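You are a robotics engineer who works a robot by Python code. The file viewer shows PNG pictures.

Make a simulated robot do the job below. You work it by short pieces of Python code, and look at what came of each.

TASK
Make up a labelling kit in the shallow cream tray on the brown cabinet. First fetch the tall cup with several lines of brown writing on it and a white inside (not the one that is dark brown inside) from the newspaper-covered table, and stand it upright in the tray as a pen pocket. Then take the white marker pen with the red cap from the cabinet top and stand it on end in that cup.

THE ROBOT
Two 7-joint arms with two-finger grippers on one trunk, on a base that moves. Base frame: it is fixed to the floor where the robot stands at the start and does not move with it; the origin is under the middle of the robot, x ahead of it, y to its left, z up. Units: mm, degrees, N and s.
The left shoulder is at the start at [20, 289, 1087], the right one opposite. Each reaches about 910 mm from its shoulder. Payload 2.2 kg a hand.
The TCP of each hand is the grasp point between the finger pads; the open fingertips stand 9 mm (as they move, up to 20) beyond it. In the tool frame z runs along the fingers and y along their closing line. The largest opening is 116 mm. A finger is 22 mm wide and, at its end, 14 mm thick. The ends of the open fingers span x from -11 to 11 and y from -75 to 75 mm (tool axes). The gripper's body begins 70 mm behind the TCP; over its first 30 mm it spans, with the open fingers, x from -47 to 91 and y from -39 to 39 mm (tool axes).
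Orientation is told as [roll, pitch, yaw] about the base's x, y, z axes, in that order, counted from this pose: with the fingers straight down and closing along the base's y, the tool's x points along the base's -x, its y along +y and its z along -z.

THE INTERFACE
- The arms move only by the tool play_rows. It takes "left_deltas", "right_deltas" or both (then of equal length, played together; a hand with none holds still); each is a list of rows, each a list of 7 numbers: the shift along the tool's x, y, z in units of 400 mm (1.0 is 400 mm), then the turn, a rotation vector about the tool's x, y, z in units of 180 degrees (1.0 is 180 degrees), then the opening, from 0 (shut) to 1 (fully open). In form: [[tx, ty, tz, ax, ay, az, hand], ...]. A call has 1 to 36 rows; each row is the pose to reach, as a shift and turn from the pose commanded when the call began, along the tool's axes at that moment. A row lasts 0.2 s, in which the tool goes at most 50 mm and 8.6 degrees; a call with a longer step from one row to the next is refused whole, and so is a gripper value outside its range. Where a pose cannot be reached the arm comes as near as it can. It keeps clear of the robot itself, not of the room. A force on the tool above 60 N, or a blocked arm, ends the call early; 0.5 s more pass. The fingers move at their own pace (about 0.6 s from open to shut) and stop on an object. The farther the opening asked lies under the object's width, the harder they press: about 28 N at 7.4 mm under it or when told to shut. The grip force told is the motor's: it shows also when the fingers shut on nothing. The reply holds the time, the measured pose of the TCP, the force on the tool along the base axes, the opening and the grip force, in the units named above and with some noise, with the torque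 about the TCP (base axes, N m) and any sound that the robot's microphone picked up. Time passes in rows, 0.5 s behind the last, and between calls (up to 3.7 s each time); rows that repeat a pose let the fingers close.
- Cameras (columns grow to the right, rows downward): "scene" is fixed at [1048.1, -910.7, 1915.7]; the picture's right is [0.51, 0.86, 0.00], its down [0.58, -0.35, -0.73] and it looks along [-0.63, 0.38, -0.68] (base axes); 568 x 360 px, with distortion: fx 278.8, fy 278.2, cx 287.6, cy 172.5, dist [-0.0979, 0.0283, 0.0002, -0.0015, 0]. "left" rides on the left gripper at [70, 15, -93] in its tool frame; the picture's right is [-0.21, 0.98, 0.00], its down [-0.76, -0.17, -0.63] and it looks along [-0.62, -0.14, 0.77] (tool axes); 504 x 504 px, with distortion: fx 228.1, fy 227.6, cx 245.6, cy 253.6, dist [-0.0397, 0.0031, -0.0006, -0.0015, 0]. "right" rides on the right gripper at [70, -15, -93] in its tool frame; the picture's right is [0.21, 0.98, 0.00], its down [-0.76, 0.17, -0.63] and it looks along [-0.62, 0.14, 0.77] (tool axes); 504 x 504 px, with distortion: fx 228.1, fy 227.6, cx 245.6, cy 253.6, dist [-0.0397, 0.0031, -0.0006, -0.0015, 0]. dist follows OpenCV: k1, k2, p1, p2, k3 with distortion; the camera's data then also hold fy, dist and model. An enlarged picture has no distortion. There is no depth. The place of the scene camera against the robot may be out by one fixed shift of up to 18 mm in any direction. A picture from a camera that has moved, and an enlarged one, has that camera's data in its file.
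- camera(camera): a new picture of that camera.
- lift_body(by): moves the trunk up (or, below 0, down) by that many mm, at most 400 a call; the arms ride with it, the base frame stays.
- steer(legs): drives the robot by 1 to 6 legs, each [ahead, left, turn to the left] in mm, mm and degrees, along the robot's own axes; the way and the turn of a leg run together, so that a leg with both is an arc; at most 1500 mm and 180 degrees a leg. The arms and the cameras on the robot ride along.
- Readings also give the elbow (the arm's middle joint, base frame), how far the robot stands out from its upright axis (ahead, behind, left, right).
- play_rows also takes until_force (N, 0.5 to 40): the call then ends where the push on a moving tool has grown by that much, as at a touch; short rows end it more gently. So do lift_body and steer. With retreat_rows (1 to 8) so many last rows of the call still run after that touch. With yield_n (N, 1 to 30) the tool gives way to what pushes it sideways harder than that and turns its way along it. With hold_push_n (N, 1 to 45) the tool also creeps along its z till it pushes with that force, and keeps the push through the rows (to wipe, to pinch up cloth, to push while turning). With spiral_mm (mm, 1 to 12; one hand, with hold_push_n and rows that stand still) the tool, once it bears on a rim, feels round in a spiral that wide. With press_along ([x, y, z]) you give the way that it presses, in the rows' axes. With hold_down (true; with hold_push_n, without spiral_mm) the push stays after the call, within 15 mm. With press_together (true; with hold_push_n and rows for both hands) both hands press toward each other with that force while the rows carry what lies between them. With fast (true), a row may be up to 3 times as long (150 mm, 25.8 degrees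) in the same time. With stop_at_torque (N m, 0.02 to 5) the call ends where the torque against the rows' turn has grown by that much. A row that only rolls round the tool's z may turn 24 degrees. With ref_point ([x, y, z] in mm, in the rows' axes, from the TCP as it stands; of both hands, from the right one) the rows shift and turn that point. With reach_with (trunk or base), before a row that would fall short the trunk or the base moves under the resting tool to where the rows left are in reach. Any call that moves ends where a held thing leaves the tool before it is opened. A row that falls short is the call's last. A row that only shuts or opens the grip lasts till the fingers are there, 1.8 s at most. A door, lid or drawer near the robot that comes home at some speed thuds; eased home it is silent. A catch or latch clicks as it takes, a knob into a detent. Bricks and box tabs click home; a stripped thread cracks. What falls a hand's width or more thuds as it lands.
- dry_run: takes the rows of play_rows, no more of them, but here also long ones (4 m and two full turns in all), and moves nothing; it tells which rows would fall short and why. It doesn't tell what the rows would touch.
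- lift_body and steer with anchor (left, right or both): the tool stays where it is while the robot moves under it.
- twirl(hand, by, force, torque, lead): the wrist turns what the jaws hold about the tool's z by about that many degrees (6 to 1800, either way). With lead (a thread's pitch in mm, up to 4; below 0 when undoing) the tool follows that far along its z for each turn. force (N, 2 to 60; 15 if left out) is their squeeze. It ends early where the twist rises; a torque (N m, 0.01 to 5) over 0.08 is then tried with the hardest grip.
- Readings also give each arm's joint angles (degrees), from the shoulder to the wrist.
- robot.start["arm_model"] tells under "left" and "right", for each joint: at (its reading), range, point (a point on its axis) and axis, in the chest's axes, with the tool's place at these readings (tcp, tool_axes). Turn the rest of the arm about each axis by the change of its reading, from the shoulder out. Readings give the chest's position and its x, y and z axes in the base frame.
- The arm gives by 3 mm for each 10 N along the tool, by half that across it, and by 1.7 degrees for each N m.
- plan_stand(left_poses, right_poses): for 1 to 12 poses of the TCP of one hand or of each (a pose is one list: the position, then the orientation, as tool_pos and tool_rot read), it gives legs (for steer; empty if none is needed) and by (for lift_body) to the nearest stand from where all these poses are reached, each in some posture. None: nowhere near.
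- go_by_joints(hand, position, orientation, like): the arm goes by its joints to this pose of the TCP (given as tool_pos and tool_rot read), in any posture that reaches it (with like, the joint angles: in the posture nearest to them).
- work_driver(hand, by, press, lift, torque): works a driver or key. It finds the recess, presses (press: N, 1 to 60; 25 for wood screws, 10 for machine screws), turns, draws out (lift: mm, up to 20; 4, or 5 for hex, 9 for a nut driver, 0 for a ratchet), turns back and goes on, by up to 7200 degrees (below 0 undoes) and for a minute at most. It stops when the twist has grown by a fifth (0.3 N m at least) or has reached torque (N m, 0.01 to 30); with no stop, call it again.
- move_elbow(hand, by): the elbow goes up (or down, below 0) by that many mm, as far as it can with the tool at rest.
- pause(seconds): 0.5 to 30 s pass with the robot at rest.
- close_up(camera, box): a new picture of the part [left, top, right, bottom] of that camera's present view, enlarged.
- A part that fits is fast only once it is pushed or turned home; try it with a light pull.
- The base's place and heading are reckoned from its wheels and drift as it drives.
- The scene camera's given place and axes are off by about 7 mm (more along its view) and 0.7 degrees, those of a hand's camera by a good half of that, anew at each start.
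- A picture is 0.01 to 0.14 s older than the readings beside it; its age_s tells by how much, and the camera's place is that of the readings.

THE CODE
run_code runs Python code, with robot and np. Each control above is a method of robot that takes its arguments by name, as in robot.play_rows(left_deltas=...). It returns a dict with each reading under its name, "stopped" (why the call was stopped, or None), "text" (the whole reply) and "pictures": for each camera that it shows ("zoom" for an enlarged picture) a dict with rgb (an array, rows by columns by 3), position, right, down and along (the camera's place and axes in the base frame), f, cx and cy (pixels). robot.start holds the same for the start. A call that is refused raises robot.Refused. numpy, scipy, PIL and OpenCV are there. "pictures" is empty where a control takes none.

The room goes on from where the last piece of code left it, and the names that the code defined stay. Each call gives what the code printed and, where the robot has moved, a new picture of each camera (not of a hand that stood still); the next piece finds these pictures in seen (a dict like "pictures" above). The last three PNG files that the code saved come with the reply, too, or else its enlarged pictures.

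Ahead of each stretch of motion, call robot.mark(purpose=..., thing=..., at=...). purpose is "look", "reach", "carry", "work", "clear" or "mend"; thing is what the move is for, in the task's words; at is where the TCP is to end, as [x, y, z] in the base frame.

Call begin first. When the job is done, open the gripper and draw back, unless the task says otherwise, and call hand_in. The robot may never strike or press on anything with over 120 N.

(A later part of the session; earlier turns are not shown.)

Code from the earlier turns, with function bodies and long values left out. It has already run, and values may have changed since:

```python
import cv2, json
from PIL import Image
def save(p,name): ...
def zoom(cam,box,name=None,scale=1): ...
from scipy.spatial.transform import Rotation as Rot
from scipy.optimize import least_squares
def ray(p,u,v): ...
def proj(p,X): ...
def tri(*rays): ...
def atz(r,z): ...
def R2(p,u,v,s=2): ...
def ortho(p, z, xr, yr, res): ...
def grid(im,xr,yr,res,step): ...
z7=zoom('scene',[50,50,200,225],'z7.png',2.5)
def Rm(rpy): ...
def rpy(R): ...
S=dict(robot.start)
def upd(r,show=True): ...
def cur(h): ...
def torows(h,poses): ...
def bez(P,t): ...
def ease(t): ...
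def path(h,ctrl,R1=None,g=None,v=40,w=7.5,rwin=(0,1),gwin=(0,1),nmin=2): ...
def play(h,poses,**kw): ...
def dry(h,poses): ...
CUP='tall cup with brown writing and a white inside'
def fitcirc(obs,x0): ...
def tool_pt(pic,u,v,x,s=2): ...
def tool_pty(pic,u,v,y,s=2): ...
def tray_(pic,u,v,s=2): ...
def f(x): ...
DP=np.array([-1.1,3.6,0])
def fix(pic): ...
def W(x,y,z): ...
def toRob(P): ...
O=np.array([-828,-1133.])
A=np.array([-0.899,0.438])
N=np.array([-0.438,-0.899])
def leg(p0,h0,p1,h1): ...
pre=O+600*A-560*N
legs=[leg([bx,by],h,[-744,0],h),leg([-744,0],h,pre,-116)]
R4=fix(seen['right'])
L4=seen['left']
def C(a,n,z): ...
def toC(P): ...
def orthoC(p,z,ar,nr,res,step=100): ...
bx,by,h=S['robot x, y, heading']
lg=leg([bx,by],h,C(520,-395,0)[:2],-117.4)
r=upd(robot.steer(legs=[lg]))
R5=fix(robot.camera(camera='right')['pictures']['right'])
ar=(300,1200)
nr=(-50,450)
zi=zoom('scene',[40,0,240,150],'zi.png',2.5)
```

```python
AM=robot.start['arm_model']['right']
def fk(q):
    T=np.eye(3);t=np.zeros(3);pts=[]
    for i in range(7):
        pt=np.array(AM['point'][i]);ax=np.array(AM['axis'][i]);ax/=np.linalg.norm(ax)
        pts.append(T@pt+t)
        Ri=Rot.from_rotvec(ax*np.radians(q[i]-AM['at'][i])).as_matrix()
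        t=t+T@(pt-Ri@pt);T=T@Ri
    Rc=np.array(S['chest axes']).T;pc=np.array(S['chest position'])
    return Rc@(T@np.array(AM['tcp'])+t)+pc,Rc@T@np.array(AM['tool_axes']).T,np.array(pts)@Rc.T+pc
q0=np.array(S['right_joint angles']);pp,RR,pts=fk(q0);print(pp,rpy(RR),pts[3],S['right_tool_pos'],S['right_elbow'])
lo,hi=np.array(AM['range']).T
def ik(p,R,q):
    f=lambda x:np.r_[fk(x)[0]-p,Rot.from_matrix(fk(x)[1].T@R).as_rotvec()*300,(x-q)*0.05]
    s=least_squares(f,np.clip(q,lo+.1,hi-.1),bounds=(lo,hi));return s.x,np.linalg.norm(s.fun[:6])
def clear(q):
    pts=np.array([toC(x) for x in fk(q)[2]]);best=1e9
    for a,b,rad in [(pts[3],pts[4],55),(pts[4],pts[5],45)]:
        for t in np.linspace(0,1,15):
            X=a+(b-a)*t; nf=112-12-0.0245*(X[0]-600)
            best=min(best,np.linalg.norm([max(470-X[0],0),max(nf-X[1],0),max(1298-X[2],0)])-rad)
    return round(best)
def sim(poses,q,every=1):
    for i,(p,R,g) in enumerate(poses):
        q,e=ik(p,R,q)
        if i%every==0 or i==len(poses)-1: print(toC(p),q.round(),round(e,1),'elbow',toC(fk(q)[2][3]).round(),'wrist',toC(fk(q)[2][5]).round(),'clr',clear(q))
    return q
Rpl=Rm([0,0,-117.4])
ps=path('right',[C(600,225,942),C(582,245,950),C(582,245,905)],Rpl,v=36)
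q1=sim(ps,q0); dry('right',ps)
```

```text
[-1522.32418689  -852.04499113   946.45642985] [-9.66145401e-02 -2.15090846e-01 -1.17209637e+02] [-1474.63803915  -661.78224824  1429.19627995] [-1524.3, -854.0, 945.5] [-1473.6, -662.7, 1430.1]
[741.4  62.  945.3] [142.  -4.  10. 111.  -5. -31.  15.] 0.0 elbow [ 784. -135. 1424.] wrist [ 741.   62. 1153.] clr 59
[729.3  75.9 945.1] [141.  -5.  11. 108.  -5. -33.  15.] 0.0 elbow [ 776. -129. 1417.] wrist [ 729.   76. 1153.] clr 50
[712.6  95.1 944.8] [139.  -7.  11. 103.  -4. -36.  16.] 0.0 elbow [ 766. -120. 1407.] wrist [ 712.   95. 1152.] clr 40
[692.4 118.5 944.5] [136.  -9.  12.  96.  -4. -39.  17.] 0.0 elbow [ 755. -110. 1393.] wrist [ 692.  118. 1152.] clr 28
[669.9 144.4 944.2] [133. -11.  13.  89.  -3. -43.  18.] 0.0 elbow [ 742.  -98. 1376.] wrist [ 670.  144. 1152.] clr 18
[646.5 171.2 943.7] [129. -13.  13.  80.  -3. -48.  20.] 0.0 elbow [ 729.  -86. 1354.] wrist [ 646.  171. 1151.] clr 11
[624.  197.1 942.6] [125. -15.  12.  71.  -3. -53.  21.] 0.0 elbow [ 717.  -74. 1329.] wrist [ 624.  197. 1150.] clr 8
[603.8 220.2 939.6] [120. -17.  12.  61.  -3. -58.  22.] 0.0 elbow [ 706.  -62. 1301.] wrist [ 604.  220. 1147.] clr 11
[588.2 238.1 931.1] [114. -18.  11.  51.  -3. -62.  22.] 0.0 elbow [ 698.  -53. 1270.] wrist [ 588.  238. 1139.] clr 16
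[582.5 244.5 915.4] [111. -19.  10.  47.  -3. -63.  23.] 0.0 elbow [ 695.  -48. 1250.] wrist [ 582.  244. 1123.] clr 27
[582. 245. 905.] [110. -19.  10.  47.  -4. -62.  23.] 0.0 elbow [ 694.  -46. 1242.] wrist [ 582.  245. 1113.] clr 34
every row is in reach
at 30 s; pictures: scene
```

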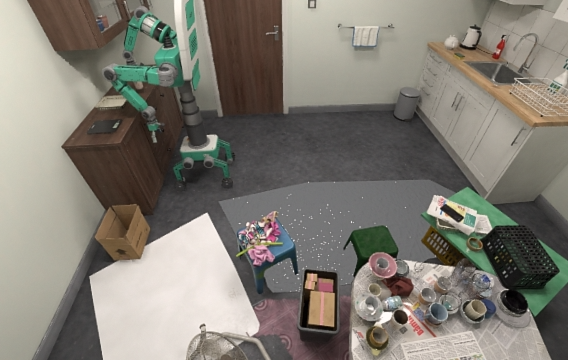

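```python
A3=np.r_[A,0]/np.linalg.norm(A);N3=np.r_[N,0]/np.linalg.norm(N);UP=np.array([0,0,1.])
def frame(x,z):
    z=z/np.linalg.norm(z);x=x-z*(x@z);x/=np.linalg.norm(x);return np.c_[x,np.cross(z,x),z]
import copy
Ssave=copy.deepcopy(S)
lam=np.radians(20)
m=-(129*A3-37*N3);m/=np.linalg.norm(m)
Rpick=frame(m,-UP*np.cos(lam)-m*np.sin(lam))
def Rins(phi):
    hh=N3*np.cos(np.radians(phi))-A3*np.sin(np.radians(phi)); return frame(UP,hh*np.cos(lam)-UP*np.sin(lam))
def setp(ps): S['right_tool_pos']=list(ps[-1][0]);S['right_tool_rot']=list(rpy(ps[-1][1]))
for dz in (-130,):
    S.update(copy.deepcopy(Ssave));S['chest position'][2]+=dz
    q=q0
    q,e=ik(*cur('right'),q)
    print('place');ps=path('right',[C(605,222,934),C(585,240,940),C(585,240,903)],Rm([0,0,-130]),v=36);q=sim(ps,q);setp(ps)
    print('to marker');ps=path('right',[C(585,240,985),C(600,200,950),C(900,20,950),C(1230,122,890)],Rpick,v=45,rwin=(.15,1));q=sim(ps,q,2);setp(ps)
    print('pick');ps=path('right',[C(1256,118,822)]);q=sim(ps,q,5);setp(ps)
    print('to cup');ps=path('right',[C(1240,118,950),C(800,160,1060),C(585,240,1045)],Rins(55),v=45,rwin=(.1,.9));q=sim(ps,q,2);setp(ps)
    print('insert');ps=path('right',[C(585,240,930)]);q=sim(ps,q,3)
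S.update(copy.deepcopy(Ssave))
```

```text
place
[741.7  61.8 945. ] [157.  -2.  11. 107.  -4. -49.  14.] 0.0 elbow [ 797. -208. 1347.] wrist [ 741.   61. 1153.] clr 88
[730.1  75.3 944.1] [155.  -3.  12. 104.  -3. -51.  15.] 0.0 elbow [ 789. -198. 1341.] wrist [ 730.   75. 1152.] clr 81
[714.2  93.9 942.9] [152.  -5.  13.  99.  -2. -52.  17.] 0.0 elbow [ 777. -184. 1331.] wrist [ 714.   94. 1150.] clr 73
[694.8 116.4 941.5] [149.  -7.  13.  94.  -1. -55.  19.] 0.0 elbow [ 764. -168. 1318.] wrist [ 694.  116. 1149.] clr 64
[673.2 141.5 940. ] [145.  -9.  13.  86.  -0. -58.  22.] 0.0 elbow [ 749. -149. 1301.] wrist [ 673.  141. 1148.] clr 57
[650.7 167.3 938.3] [141. -12.  13.  78.   1. -61.  24.] 0.0 elbow [ 734. -131. 1280.] wrist [ 650.  167. 1146.] clr 53
[628.8 192.2 936.2] [136. -14.  13.  69.   1. -65.  27.] 0.0 elbow [ 721. -112. 1256.] wrist [ 629.  192. 1144.] clr 53
[609.1 214.2 933. ] [131. -16.  12.  60.   1. -69.  29.] 0.0 elbow [ 710.  -96. 1230.] wrist [ 609.  214. 1141.] clr 59
[593.2 231.6 926.3] [126. -18.  11.  51.   1. -73.  32.] 0.0 elbow [ 700.  -81. 1202.] wrist [ 593.  232. 1134.] clr 67
[585.7 239.3 913. ] [123. -19.  10.  47.   1. -74.  33.] 0.0 elbow [ 696.  -73. 1185.] wrist [ 586.  239. 1121.] clr 76
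[585. 240. 903.] [122. -19.  10.  47.   1. -73.  33.] 0.0 elbow [ 695.  -71. 1181.] wrist [ 585.  240. 1111.] clr 81
to marker
[585.2 239.7 913.3] [123. -19.  10.  47.   1. -74.  33.] 0.0 elbow [ 695.  -73. 1184.] wrist [ 585.  240. 1121.] clr 76
[595.1 229.2 943.9] [127. -18.  11.  51.   2. -75.  33.] 0.0 elbow [ 702.  -86. 1211.] wrist [ 595.  229. 1152.] clr 59
[637.7 199.4 954.3] [136. -14.  12.  66.   2. -68.  30.] 0.0 elbow [ 725. -112. 1258.] wrist [ 638.  199. 1162.] clr 42
[698.9 167.5 952.7] [143. -11.   8.  81.   2. -61.  33.] 0.0 elbow [ 742. -142. 1293.] wrist [ 692.  164. 1160.] clr 44
[773.6 137.9 947.2] [148.  -9.   1.  92.   3. -55.  38.] 0.0 elbow [ 757. -165. 1315.] wrist [ 756.  132. 1154.] clr 55
[857.2 114.1 939.5] [150.  -7.  -8.  99.   3. -50.  42.] 0.0 elbow [ 774. -174. 1324.] wrist [ 828.  107. 1145.] clr 68
[943.9  98.9 930.4] [148.  -4. -17. 100.   3. -46.  46.] 0.0 elbow [ 796. -166. 1320.] wrist [ 904.   94. 1134.] clr 78
[1027.7   93.5  920.5] [144.  -1. -25.  97.   3. -45.  51.] 0.0 elbow [ 826. -146. 1305.] wrist [ 977.   94. 1122.] clr 82
[1102.3   96.6  910.5] [138.   4. -32.  89.   4. -47.  56.] 0.0 elbow [ 859. -123. 1279.] wrist [1044.  102. 1110.] clr 84
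[1162.8  105.3  901.4] [132.   9. -36.  79.   5. -50.  61.] 0.0 elbow [ 891. -103. 1247.] wrist [1099.  117. 1099.] clr 82
[1205.8  115.1  894.3] [127.  13. -38.  69.   6. -54.  65.] 0.0 elbow [ 918.  -89. 1216.] wrist [1139.  132. 1090.] clr 87
[1230.1  122.   890. ] [123.  16. -39.  62.   7. -57.  68.] 0.0 elbow [ 935.  -83. 1195.] wrist [1162.  142. 1085.] clr 95
pick
[1243.1  120.   856. ] [120.  18. -38.  60.   7. -55.  68.] 0.0 elbow [ 947.  -77. 1174.] wrist [1175.  140. 1051.] clr 114
[1256.1  118.   822. ] [116.  20. -37.  58.   7. -52.  67.] 0.0 elbow [ 960.  -73. 1150.] wrist [1188.  138. 1017.] clr 137
to cup
[1254.   118.1  832. ] [117.  20. -37.  59.   7. -53.  67.] 0.0 elbow [ 958.  -74. 1157.] wrist [1186.  138. 1027.] clr 130
[1237.4  119.4  862. ] [121.  17. -38.  62.   7. -54.  68.] 0.0 elbow [ 942.  -78. 1180.] wrist [1169.  139. 1057.] clr 109
[1199.   123.2  897.1] [126.  14. -38.  66.   8. -57.  69.] 0.0 elbow [ 921.  -89. 1214.] wrist [1141.  138. 1096.] clr 86
[1141.3  129.6  931.2] [134.  12. -34.  71.  12. -61.  69.] 0.0 elbow [ 911. -112. 1251.] wrist [1116.  130. 1137.] clr 70
[1069.1  138.7  962.3] [141.  11. -29.  76.  18. -63.  72.] 0.0 elbow [ 901. -139. 1283.] wrist [1083.  121. 1169.] clr 51
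[987.9 150.1 989.3] [147.  10. -23.  82.  26. -63.  75.] 0.0 elbow [ 893. -166. 1308.] wrist [1042.  112. 1186.] clr 42
[ 902.8  163.6 1011.4] [151.  11. -16.  89.  35. -58.  77.] 0.0 elbow [ 891. -187. 1324.] wrist [ 995.  103. 1188.] clr 44
[ 819.4  178.8 1028. ] [154.  13.  -6.  95.  46. -50.  77.] 0.0 elbow [ 897. -198. 1329.] wrist [ 942.   99. 1175.] clr 55
[ 742.8  195.  1039.1] [152.  16.   5.  99.  58. -40.  71.] 0.0 elbow [ 912. -193. 1321.] wrist [ 887.   98. 1153.] clr 70
[ 677.6  211.1 1044.8] [147.  20.  18. 101.  71. -30.  59.] 0.0 elbow [ 933. -171. 1298.] wrist [ 834.  103. 1127.] clr 86
[ 627.4  225.6 1046.4] [142.  19.  25.  99.  80. -25.  52.] 0.0 elbow [ 922. -148. 1283.] wrist [ 787.  114. 1117.] clr 86
[ 594.6  236.5 1045.6] [140.  16.  28.  96.  83. -23.  52.] 0.0 elbow [ 901. -133. 1278.] wrist [ 754.  125. 1117.] clr 80
[ 585.  240. 1045.] [139.  15.  29.  94.  83. -23.  52.] 0.0 elbow [ 894. -129. 1276.] wrist [ 745.  128. 1116.] clr 79
insert
[ 585.   240.  1025.2] [136.  16.  30.  95.  86. -22.  46.] 0.0 elbow [ 900. -120. 1264.] wrist [ 745.  128. 1096.] clr 85
[585. 240. 930.] [126.  16.  30.  96. 103. -25.  23.] 0.0 elbow [ 901.  -82. 1214.] wrist [ 745.  128. 1001.] clr 113
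at 30 s; pictures: none, as the robot has not moved
```

```python
robot.mark(purpose='carry',thing=CUP,at=[float(x) for x in C(585,240,891)])
r=upd(robot.lift_body(by=-150,anchor='right'))
q0=np.array(S['right_joint angles'])
ps=path('right',[C(605,222,936),C(585,240,942),C(585,240,903)],Rm([0,0,-130]),v=36);q=sim(ps,q0);dry('right',ps)
```

```text
clock: 33.2
left_tool_pos: [-973.1, -874.9, 538.0]
left_tool_rot: [0.2, 0.0, -117.6]
left_ft_force: [0.0, -0.2, -0.7]
left_ft_torque: [0.0, -0.03, 0.02]
left_grip_width: 114.3
left_grip_force: 0.0
left_joint angles: [99.6, -9.3, -3.8, 135.3, -8.8, 36.2, 15.7]
left_elbow: [-1094.7, -995.0, 1038.3]
right_tool_pos: [-1524.8, -854.4, 945.7]
right_tool_rot: [-0.1, -0.1, -117.3]
right_ft_force: [-0.1, 0.0, -0.9]
right_ft_torque: [0.02, -0.02, 0.02]
right_grip_width: 66.2
right_grip_force: 25.9
right_joint angles: [159.8, -0.4, 11.5, 108.3, -4.6, -51.7, 13.5]
right_elbow: [-1452.2, -575.5, 1338.6]
trunk travel left (down, up): [-150.0, 340.0]
robot x, y, heading: [-1121.4, -550.0, -117.5]
stands out: [507.0, 312.0, 359.0, 346.0]
chest position: [-1126.8, -553.5, 1007.4]
chest axes: [[-0.462, -0.8868, -0.0037], [0.8869, -0.4621, 0.0001], [-0.0018, -0.0033, 1.0]]
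[741.9  62.4 945.3] [158.  -1.  12. 106.  -4. -52.  14.] 0.0 elbow [ 800. -218. 1333.] wrist [ 742.   62. 1153.] clr 90
[730.3  75.9 944.5] [156.  -3.  12. 103.  -3. -53.  15.] 0.0 elbow [ 792. -207. 1327.] wrist [ 730.   76. 1152.] clr 84
[714.3  94.5 943.5] [153.  -4.  13.  98.  -2. -55.  17.] 0.0 elbow [ 780. -192. 1317.] wrist [ 714.   94. 1151.] clr 76
[694.7 117.1 942.4] [150.  -7.  13.  92.  -1. -57.  19.] 0.0 elbow [ 766. -175. 1304.] wrist [ 694.  117. 1150.] clr 68
[672.9 142.2 941.1] [146.  -9.  14.  84.  -0. -60.  22.] 0.0 elbow [ 751. -156. 1287.] wrist [ 673.  142. 1149.] clr 61
[650.3 168.1 939.6] [141. -12.  13.  76.   1. -64.  24.] 0.0 elbow [ 736. -136. 1266.] wrist [ 650.  168. 1147.] clr 58
[628.3 192.9 937.6] [137. -14.  13.  67.   1. -68.  27.] 0.0 elbow [ 723. -117. 1241.] wrist [ 628.  193. 1145.] clr 59
[608.5 215.  934.3] [131. -16.  12.  57.   1. -72.  29.] 0.0 elbow [ 711.  -98. 1214.] wrist [ 608.  215. 1142.] clr 66
[592.6 232.2 927.1] [126. -18.  11.  48.   1. -76.  32.] 0.0 elbow [ 702.  -83. 1186.] wrist [ 593.  232. 1135.] clr 77
[585.7 239.4 913. ] [123. -19.  11.  45.   1. -76.  33.] 0.0 elbow [ 697.  -75. 1169.] wrist [ 586.  239. 1121.] clr 87
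[585. 240. 903.] [122. -19.  10.  45.   1. -75.  33.] 0.0 elbow [ 696.  -74. 1165.] wrist [ 585.  240. 1111.] clr 91
every row is in reach
at 33 s; pictures: scene, left
```

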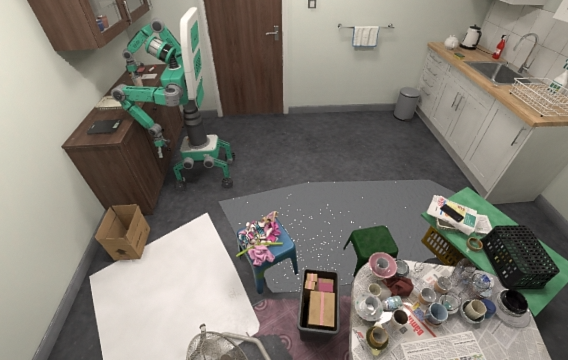

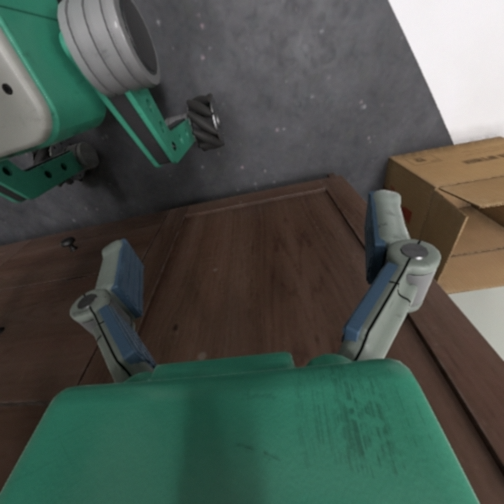

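```python
r=play('right',ps)
if r['stopped'] is None:
    rows=[[0,0,d/400,0,0,0,0.46] for d in (3.5,7,10,12,14,16,18,20,22)]
    r=upd(robot.play_rows(right_deltas=rows,until_force=3))
print(toC(S['right_tool_pos']),toC(S['right_elbow']))
zi=zoom('scene',[85,70,145,120],'zi.png',2)
```

```text
clock: 35.8
left_tool_pos: [-972.0, -876.2, 536.5]
left_tool_rot: [0.1, 0.0, -117.6]
left_ft_force: [-0.2, -0.9, -0.6]
left_ft_torque: [0.03, -0.01, 0.01]
left_grip_width: 114.3
left_grip_force: 0.1
left_joint angles: [99.7, -9.3, -3.8, 135.5, -8.8, 36.4, 15.7]
left_elbow: [-1091.8, -994.7, 1035.6]
right_tool_pos: [-1458.8, -1092.7, 900.8]
right_tool_rot: [0.2, 0.2, -130.0]
right_ft_force: [-1.2, -0.6, -1.5]
right_ft_torque: [0.02, 0.0, 0.01]
right_grip_width: 66.2
right_grip_force: 26.6
right_joint angles: [123.5, -15.8, 17.3, 48.1, -6.1, -74.0, 36.7]
right_elbow: [-1435.1, -758.8, 1177.5]
right joints allow a turn about the tool's z of: [50.0, -220.0]
trunk travel left (down, up): [-150.0, 340.0]
robot x, y, heading: [-1121.4, -550.0, -117.5]
stands out: [687.0, 312.0, 360.0, 358.0]
chest position: [-1126.2, -556.2, 1006.5]
chest axes: [[-0.462, -0.8869, -0.0047], [0.8869, -0.462, -0.0011], [-0.0012, -0.0047, 1.0]]
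clock: 37.2
left_tool_pos: [-972.0, -876.1, 536.4]
left_tool_rot: [0.1, 0.0, -117.6]
left_ft_force: [0.0, -0.7, -0.3]
left_ft_torque: [0.01, 0.0, -0.03]
left_grip_width: 114.3
left_grip_force: 0.0
left_joint angles: [99.7, -9.3, -3.8, 135.5, -8.8, 36.4, 15.7]
left_elbow: [-1094.5, -994.0, 1035.6]
right_tool_pos: [-1458.4, -1094.7, 891.6]
right_tool_rot: [0.2, 0.2, -130.0]
right_ft_force: [-0.3, -0.4, -0.7]
right_ft_torque: [0.02, -0.01, -0.03]
right_grip_width: 66.2
right_grip_force: 26.1
right_joint angles: [122.8, -15.9, 17.1, 48.3, -6.2, -73.1, 36.6]
right_elbow: [-1438.8, -760.3, 1169.8]
right joints allow a turn about the tool's z of: [50.0, -220.0]
trunk travel left (down, up): [-150.0, 340.0]
robot x, y, heading: [-1121.4, -549.9, -117.5]
stands out: [688.0, 312.0, 360.0, 358.0]
chest position: [-1126.1, -556.0, 1006.5]
chest axes: [[-0.4621, -0.8868, -0.0045], [0.8869, -0.4621, -0.001], [-0.0012, -0.0045, 1.0]]
stopped in row 5 (right hand): the force on the tool changed by as much as was asked; the commanded pose now lies on the row's line, as far along as the tool got
[583.5 241.7 891.6] [ 712.4  -67.5 1169.8]
at 37 s; pictures: scene, right, zi.png
```

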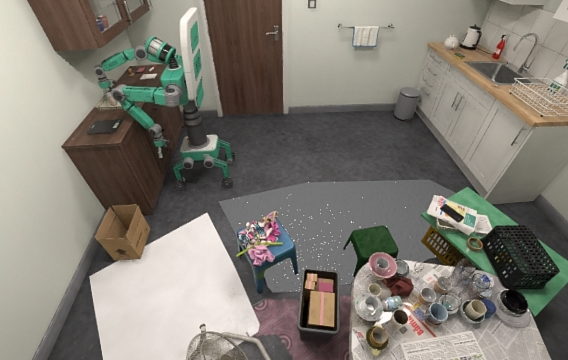

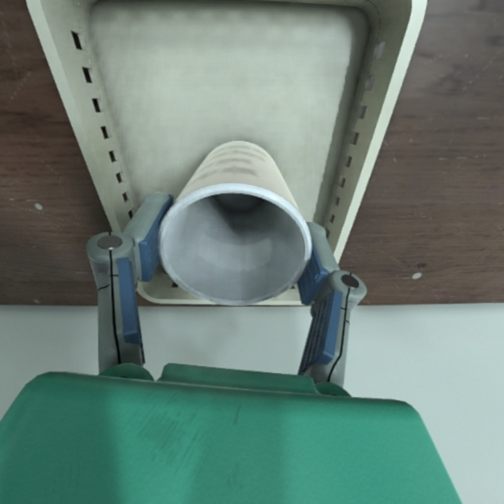

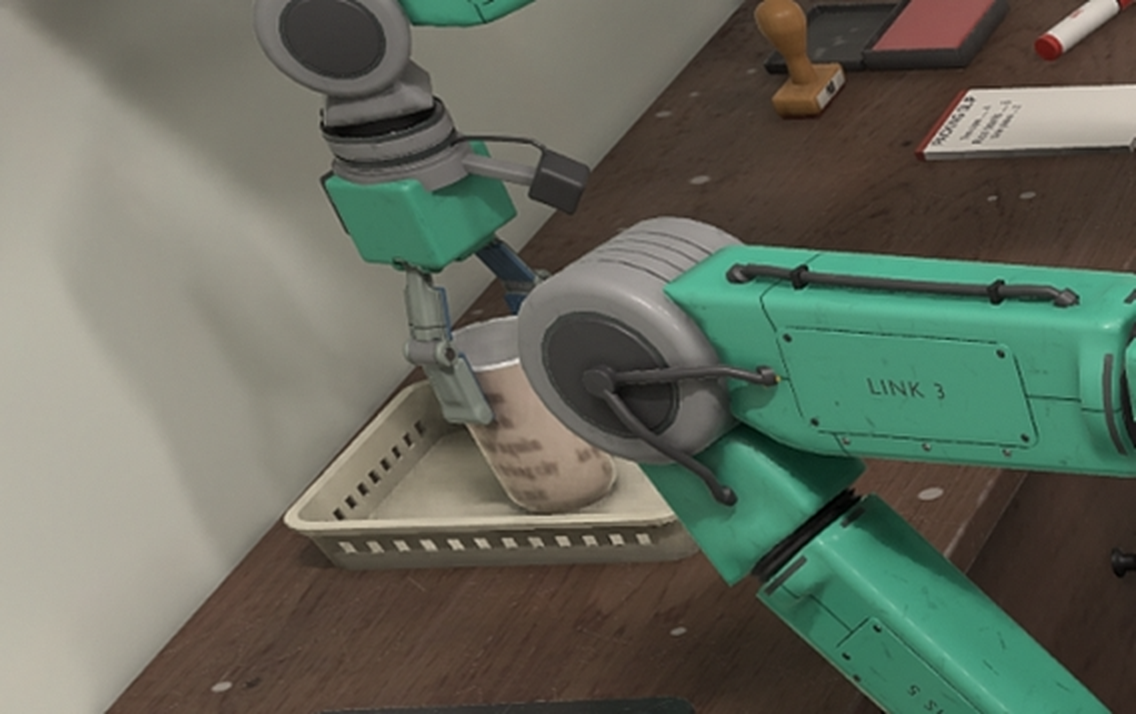

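```python
pc,Rc_=cur('right'); cupP=pc.copy()
robot.mark(purpose='clear',thing=CUP,at=[float(x) for x in pc+[0,0,52]])
ps=[(pc+[0,0,z],Rc_,g) for z,g in [(0,.56),(0,.66),(0,.76),(0,.76),(5,.76),(17,.76),(33,.76),(46,.76),(52,.76)]]
r=play('right',ps)
zl=fix(zoom('right',[130,100,350,320],'zl.png',2))
q0=np.array(S['right_joint angles'])
ps=path('right',[C(680,190,950),C(900,20,950),C(1225,125,895)],Rpick,g=0.45,v=45,rwin=(.08,1),gwin=(.3,.9));q=sim(ps,q0,3);dry('right',ps)
```

```text
clock: 41.0
left_tool_pos: [-972.0, -876.1, 536.5]
left_tool_rot: [0.1, 0.0, -117.6]
left_ft_force: [-0.1, 0.4, -0.8]
left_ft_torque: [0.05, 0.01, -0.01]
left_grip_width: 114.3
left_grip_force: 0.0
left_joint angles: [99.7, -9.3, -3.8, 135.5, -8.8, 36.4, 15.7]
left_elbow: [-1095.2, -995.6, 1037.4]
right_tool_pos: [-1458.7, -1092.3, 944.9]
right_tool_rot: [-0.2, 0.2, -130.0]
right_ft_force: [-0.7, 0.2, -1.0]
right_ft_torque: [-0.02, 0.01, 0.0]
right_grip_width: 86.1
right_grip_force: 0.0
right_joint angles: [125.2, -15.9, 17.4, 43.6, -5.5, -80.1, 36.3]
right_elbow: [-1433.9, -750.7, 1181.8]
right joints allow a turn about the tool's z of: [60.0, -220.0]
trunk travel left (down, up): [-150.0, 340.0]
robot x, y, heading: [-1121.4, -550.0, -117.5]
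stands out: [686.0, 312.0, 360.0, 359.0]
chest position: [-1126.1, -555.8, 1006.5]
chest axes: [[-0.462, -0.8868, -0.0044], [0.8869, -0.462, -0.0009], [-0.0012, -0.0043, 1.0]]
[593.9 234.8 945.4] [126. -15.  17.  46.  -6. -79.  36.] 0.0 elbow [ 714.  -78. 1187.] wrist [ 593.  236. 1153.] clr 69
[646.6 204.4 946.8] [135. -10.  16.  64.  -6. -70.  35.] 0.0 elbow [ 746. -106. 1239.] wrist [ 644.  204. 1154.] clr 52
[734.6 158.  946.1] [146.  -6.   9.  84.  -5. -61.  43.] 0.0 elbow [ 773. -152. 1288.] wrist [ 720.  153. 1153.] clr 54
[850.8 114.6 940.5] [152.  -3.  -2.  97.  -6. -53.  50.] 0.0 elbow [ 798. -183. 1313.] wrist [ 821.  109. 1146.] clr 71
[979.1  92.7 929.2] [151.   1. -17.  99.  -7. -49.  56.] 0.0 elbow [ 830. -177. 1309.] wrist [ 933.   91. 1132.] clr 86
[1096.    96.1  914.8] [143.   7. -27.  88.  -6. -50.  63.] 0.0 elbow [ 875. -144. 1277.] wrist [1038.  102. 1114.] clr 90
[1181.3  112.3  902.2] [134.  14. -32.  73.  -4. -55.  69.] 0.0 elbow [ 918. -113. 1230.] wrist [1116.  127. 1099.] clr 93
[1225.1  125.   895. ] [127.  18. -33.  61.  -3. -60.  73.] 0.0 elbow [ 946.  -98. 1192.] wrist [1157.  144. 1090.] clr 101
every row is in reach
at 41 s; pictures: scene, right, zl.png
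```

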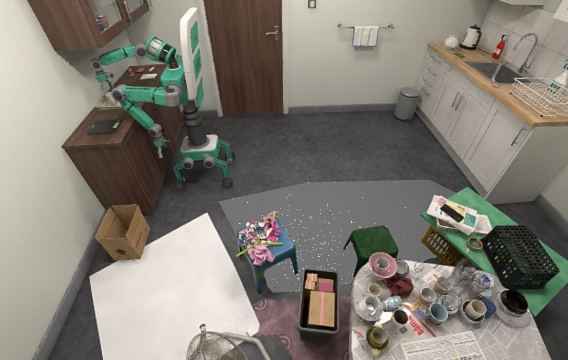

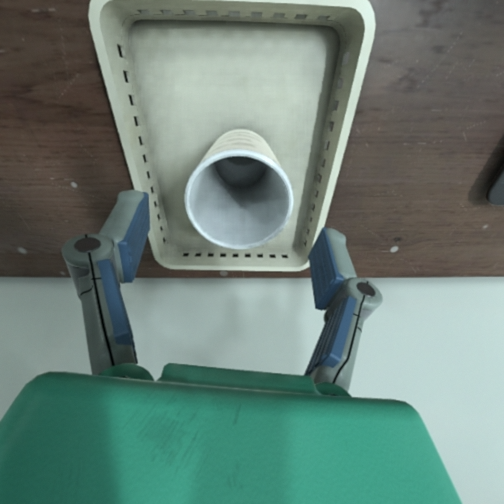

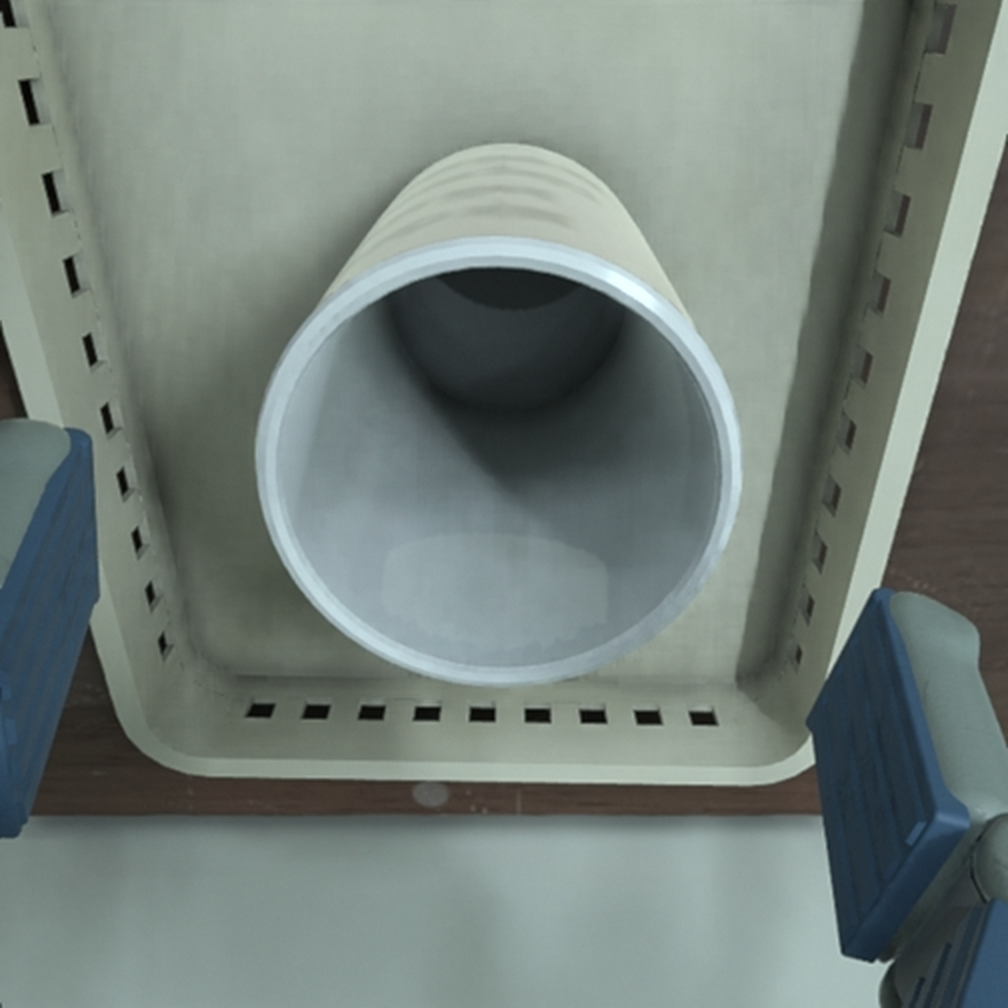

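```python
tl=[(255,465),(742,465),(502,236),(497,687),(325,620),(670,620),(327,298)]
rays=[R2(zl,u,v) for u,v in tl]
s_=least_squares(lambda x:[np.linalg.norm((o+d*(x[2]-o[2])/d[2])[:2]-x[:2])-34.5 for o,d in rays],cupP+[0,0,16]); cupRim=s_.x; print(toC(cupRim),np.abs(s_.fun).max())
MK='white marker pen with the red cap'
robot.mark(purpose='reach',thing=MK,at=[float(x) for x in C(1256,118,822)])
r=play('right',ps)
zm=fix(zoom('right',[120,90,370,340],'zm.png',2))
R6=fix(robot.camera(camera='right')['pictures']['right'])
Image.fromarray(orthoC(R6,800,(1000,1480),(-60,400),.5,50)).save('o1.png')
zi=zoom('scene',[118,42,178,92],'zi.png',2)
print(toC(S['right_tool_pos']),toC(S['right_elbow']))
```

```text
[584.4 236.4 907.5] 0.4049800629770246
clock: 46.6
left_tool_pos: [-972.0, -874.1, 537.5]
left_tool_rot: [0.2, 0.0, -117.6]
left_ft_force: [-0.8, 1.1, 0.5]
left_ft_torque: [0.02, -0.01, 0.0]
left_grip_width: 114.3
left_grip_force: 0.0
left_joint angles: [99.6, -9.1, -3.9, 135.4, -9.0, 36.4, 15.7]
left_elbow: [-1089.7, -992.8, 1035.4]
right_tool_pos: [-1986.0, -709.8, 891.6]
right_tool_rot: [0.3, -19.8, 138.0]
right_ft_force: [-0.1, -0.3, 0.0]
right_ft_torque: [0.0, 0.0, -0.03]
right_grip_width: 50.9
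right_grip_force: 0.1
right_joint angles: [128.0, 17.4, -33.9, 62.0, -2.1, -58.8, 72.3]
right_elbow: [-1633.2, -628.2, 1197.3]
right joints allow a turn about the tool's z of: [120.0, -270.0]
trunk travel left (down, up): [-150.0, 340.0]
robot x, y, heading: [-1121.4, -550.0, -117.5]
stands out: [614.0, 313.0, 359.0, 716.0]
chest position: [-1127.4, -553.5, 1007.0]
chest axes: [[-0.4621, -0.8868, -0.0043], [0.8868, -0.4621, 0.0021], [-0.0038, -0.0028, 1.0]]
[1226.4  126.7  891.6] [ 945.  -101.1 1197.3]
at 47 s; pictures: scene, right, zm.png, o1.png, zi.png
```

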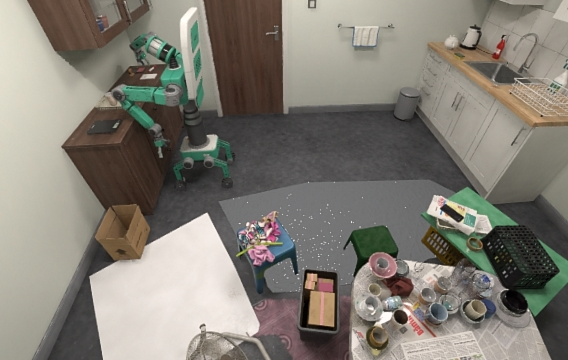

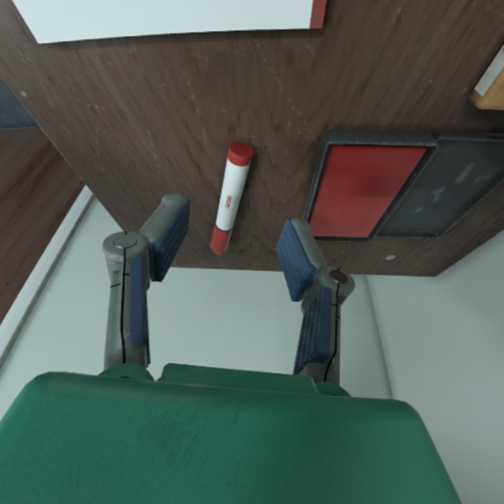

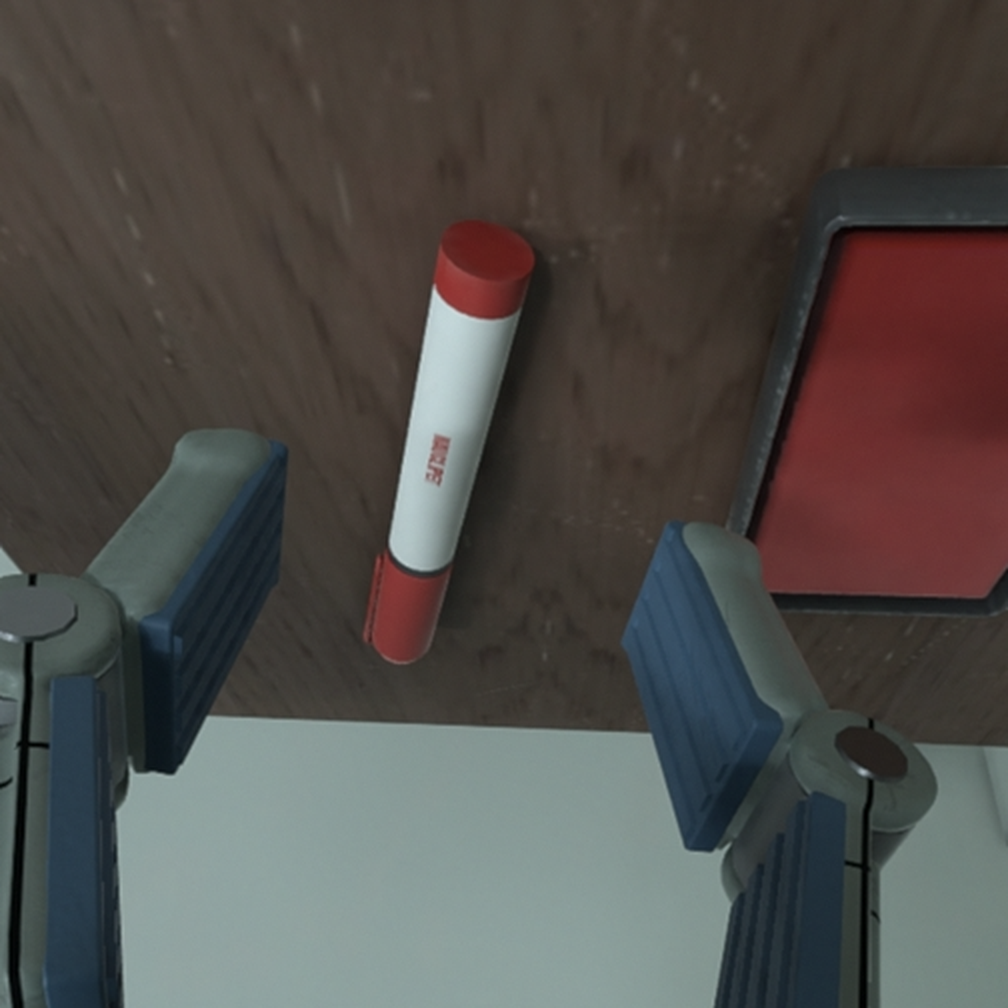

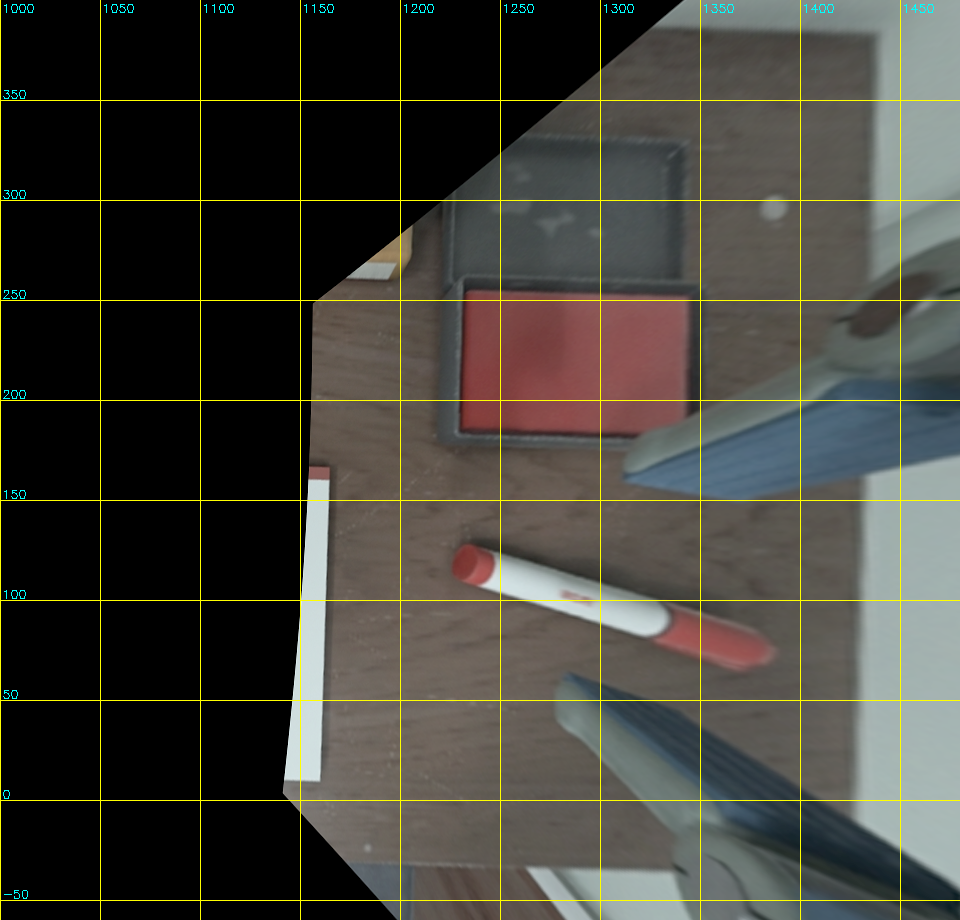

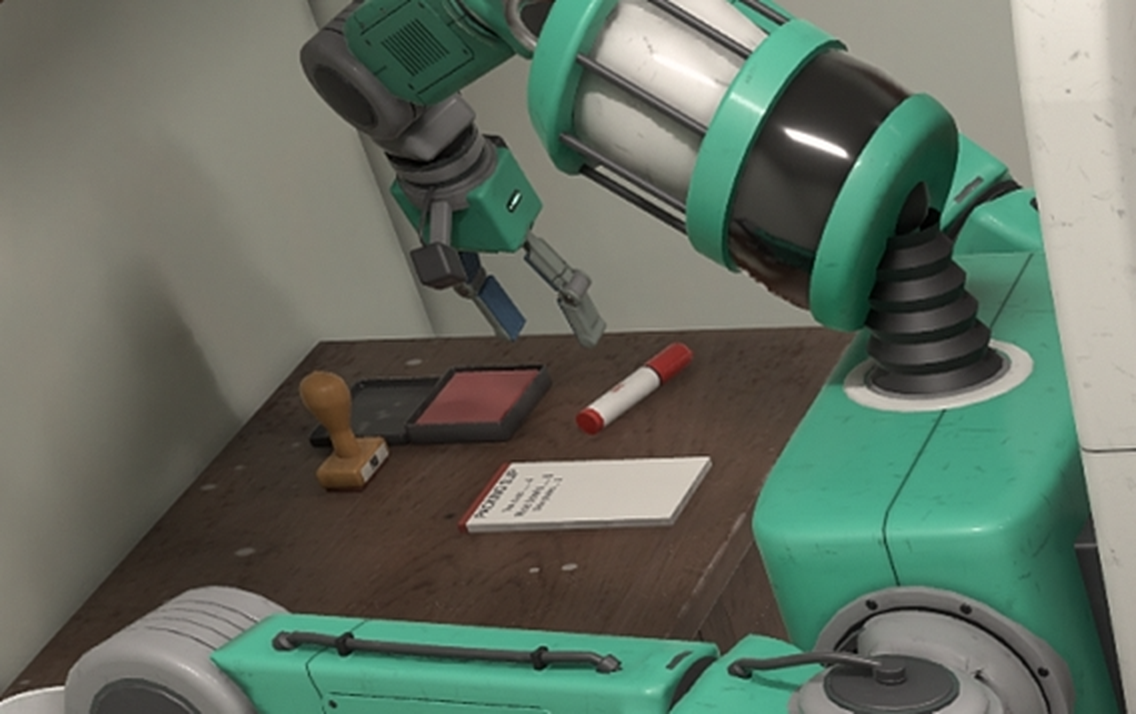

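```python
rr=[robot.camera(camera='right') for _ in range(6)]
print(rr[0].keys())
print([x.get('right_tool_pos') for x in rr],[x['pictures']['right']['position'] for x in rr])
e1=atz(R2(zm,487,250),809.5);e2=atz(R2(zm,402,645),809.5);print(toC(e1),toC(e2),np.linalg.norm(e1-e2))
print('dia',np.linalg.norm(atz(R2(zm,441,240),809.5)-atz(R2(zm,534,260),809.5)))
p,R=cur('right')
for q,x in [((287,447),11),((279,585),-11),((668,525),11),((621,642),-11),((172,628),11),((755,712),11)]: print(tool_pt(zm,*q,x))
print(toC(fk(np.array(S['right_joint angles']))[0]))
```

```text
dict_keys(['stopped', 'text', 'taken', 'pictures'])
[None, None, None, None, None, None] [array([-1900.7,  -763.9,   957.1]), array([-1900.7,  -763.9,   957.1]), array([-1900.7,  -763.9,   957.1]), array([-1900.7,  -763.9,   957.1]), array([-1900.7,  -763.9,   957.1]), array([-1900.7,  -763.9,   957.1])]
[1225.9  120.5  809.5] [1359.9   81.2  809.5] 139.66706841628772
dia 17.22469157924167
[ 11.  -30.4  18.1]
[-11.  -29.9  16.3]
[11.  24.4 17.2]
[-11.   24.   17.2]
[ 11.  -33.9 -24.2]
[ 11.   28.7 -21.9]
[1224.   122.9  896. ]
at 47 s; pictures: none, as the robot has not moved
```

```python
p,R=cur('right')
est=[p]+[np.array(x)-R@np.array([70,-15,-93]) for x in (zm['position']-R@DP,seen['right']['position'],rr[0]['pictures']['right']['position'])]
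print([toC(x) for x in est])
CAM=np.array([67.8,-10.0,-93.5])
def fix(pic):
    p,R=cur('right');q=dict(pic);q['position']=p+R@CAM;return q
S['right_tool_pos']=list(np.mean(est[:3]+[C(1225,125,895)],axis=0)); p,R=cur('right'); print(toC(p))
zm=fix(zm)
for q,x in [((287,447),11),((279,585),-11),((668,525),11),((621,642),-11)]: print(tool_pt(zm,*q,x))
e1=atz(R2(zm,487,250),809.5);e2=atz(R2(zm,402,645),809.5);print(toC(e1),toC(e2),np.linalg.norm(e1-e2))
m=(e1-e2)/np.linalg.norm(e1-e2); lam=np.radians(12)
Rpick=frame(m,-UP*np.cos(lam)-m*np.sin(lam))
gp=e1-20*m
tcp=gp-Rpick[:,2]*15.5; print('tcp',toC(tcp))
robot.mark(purpose='reach',thing=MK,at=[float(x) for x in tcp])
ps=path('right',[tcp+[0,0,35],tcp+[0,0,7]],Rpick,g=0.36,v=20,rwin=(0,.8))
r=play('right',ps)
zn=fix(zoom('right',[110,130,360,380],'zn.png',2))
zi=zoom('scene',[128,56,168,86],'zi.png',2)
print(toC(S['right_tool_pos']))
```

```text
[array([1226.4,  126.7,  891.6]), array([1223.9,  126. ,  893.4]), array([1223.9,  126. ,  893.4]), array([1223.9,  126. ,  893.4])]
[1224.8  126.   893.3]
[ 11.  -26.9  15.1]
[-11.  -26.6  14.7]
[11.  25.5 14.2]
[-11.   25.6  15.5]
[1228.6  121.4  809.5] [1363.3   81.9  809.5] 140.37339491513353
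tcp [1244.7  116.6  824.7]
clock: 48.1
left_tool_pos: [-971.9, -874.1, 537.6]
left_tool_rot: [0.2, 0.0, -117.6]
left_ft_force: [0.0, 0.0, 0.3]
left_ft_torque: [0.0, -0.01, 0.04]
left_grip_width: 114.3
left_grip_force: 0.1
left_joint angles: [99.6, -9.1, -3.9, 135.3, -9.0, 36.4, 15.7]
left_elbow: [-1089.7, -992.8, 1035.4]
right_tool_pos: [-2000.0, -694.0, 829.8]
right_tool_rot: [-0.1, -11.9, 137.7]
right_ft_force: [-0.4, 0.1, 0.2]
right_ft_torque: [0.04, -0.01, 0.02]
right_grip_width: 39.9
right_grip_force: 0.0
right_joint angles: [123.8, 25.3, -29.7, 58.7, 0.9, -57.7, 68.2]
right_elbow: [-1672.5, -606.6, 1163.9]
right joints allow a turn about the tool's z of: [120.0, -260.0]
trunk travel left (down, up): [-150.0, 340.0]
robot x, y, heading: [-1121.4, -550.0, -117.5]
stands out: [600.0, 313.0, 359.0, 742.0]
chest position: [-1127.5, -553.1, 1007.0]
chest axes: [[-0.462, -0.8868, -0.004], [0.8868, -0.4621, 0.0024], [-0.004, -0.0024, 1.0]]
[1245.9  118.7  829.8]
at 48 s; pictures: scene, right, zn.png, zi.png
```

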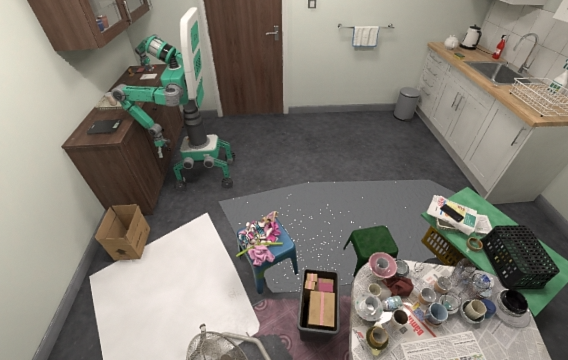

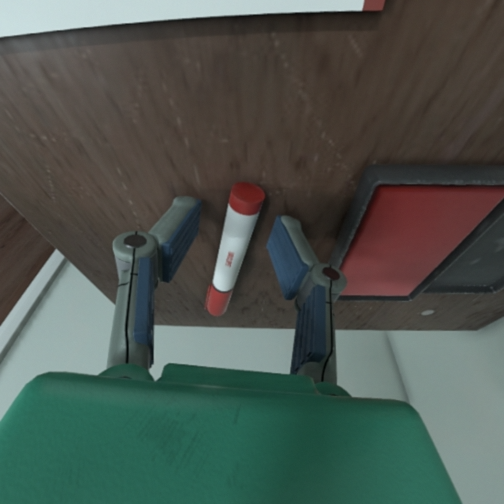

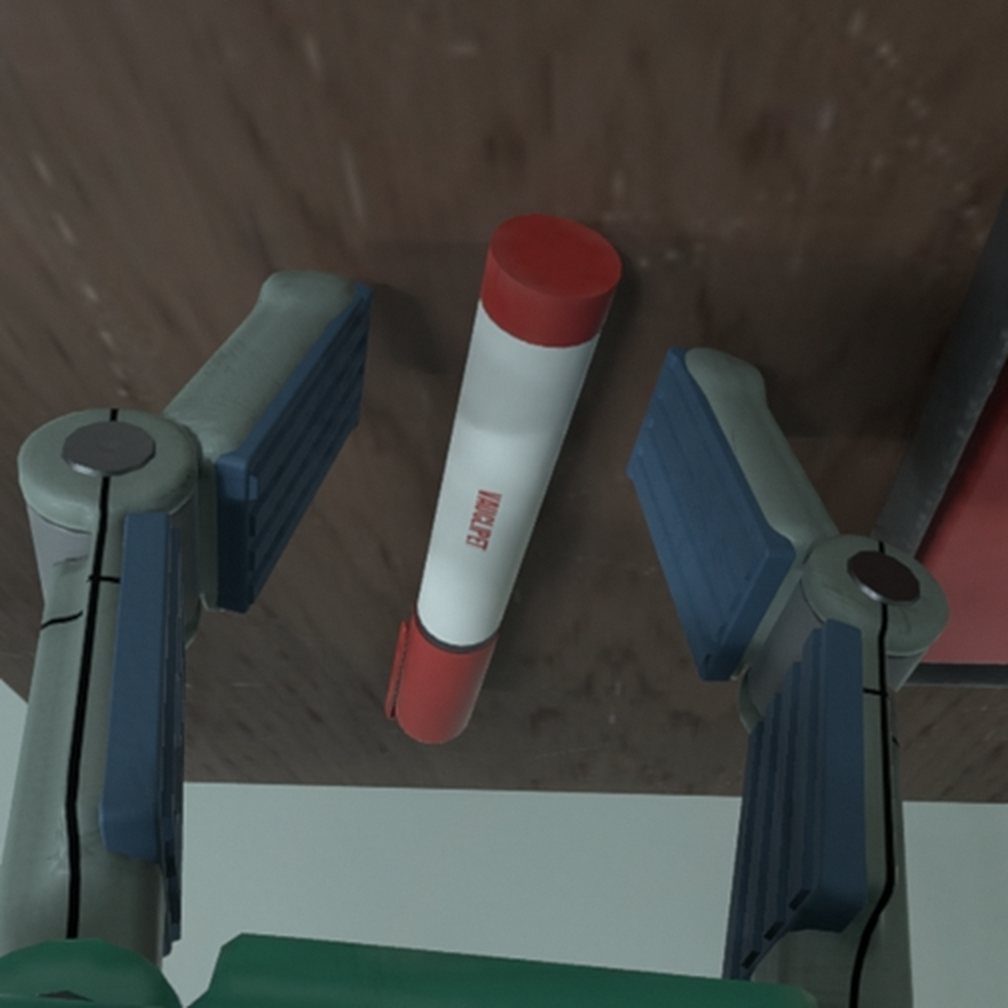

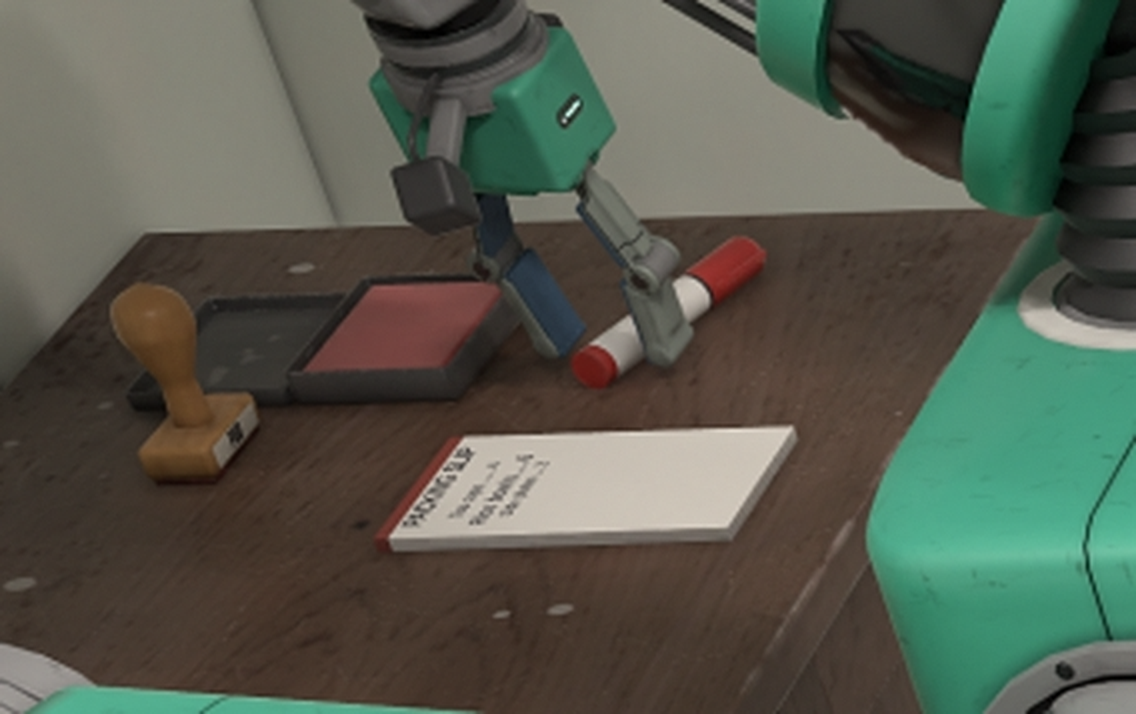

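```python
p,R=cur('right')
for q,x in [((372,288),11),((359,422),-11),((669,351),11),((627,472),-11)]:
    t=tool_pt(zn,*q,x); print(t,toC(p+R@t))
for name,a,b in [('plug',(487,250),(555,256)),('logo',(442,436),(490,492)),('cap end',(402,645),(434,716)),('speck',(553,258),(644,262)),('speck2',(718,105),(884,133)),('speck3',(421,95),(463,48))]:
    X,e=tri(R2(zm,*a),R2(zn,*b)); print(name,toC(X),e)
f1=atz(R2(zn,555,256),809.5);f2=atz(R2(zn,434,716),809.5);print(toC(f1),toC(f2),R.T@(f1-p),R.T@(f2-p),np.linalg.norm(f1-f2))
print('dia',np.linalg.norm(atz(R2(zn,490,243),809.5)-atz(R2(zn,621,270),809.5)))
```

```text
[ 11.  -21.3  15. ] [1232.5  100.4  812.9]
[-11.  -21.2  15.4] [1253.3   94.4  817. ]
[11.  19.3 13.7] [1243.7  139.4  814.1]
[-11.   19.5  14.6] [1264.6  133.5  817.7]
plug [1192.4  129.2  863.7] [0.3, 0.3]
logo [1252.6  113.7  831.7] [1.5, 1.5]
cap end [1352.8   86.3  816.2] [1.6, 1.6]
speck [1209.7  135.2  840.4] [0.1, 0.1]
speck2 [1196.7  155.8  835.4] [4.4, 4.4]
speck3 [1208.8  112.5  796.6] [1.9, 1.9]
[1230.9  124.5  809.5] [1366.6   84.7  809.5] [19.84553953  1.42071757 16.56128384] [-118.47868316    1.38852054   45.71087012] 141.36226512050516
dia 17.482848738120406
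at 48 s; pictures: none, as the robot has not moved
```

```python
R7=fix(seen['right'])
R6['position']=zm['position']
def oc(p,z): return cv2.cvtColor(orthoC(p,z,(1160,1440),(-40,340),.5,10000),cv2.COLOR_RGB2GRAY)
a,b=oc(R6,800),oc(R7,800)
Image.fromarray(np.hstack([orthoC(R6,800,(1120,1450),(-60,400),.5,50),orthoC(R7,800,(1120,1450),(-60,400),.5,50)])).save('o1.png')
print(toC(R6['position']),toC(R7['position']))
```

```text
[1130.2  142.2  958.3] [1161.   133.3  907.3]
at 48 s; pictures: o1.png
```

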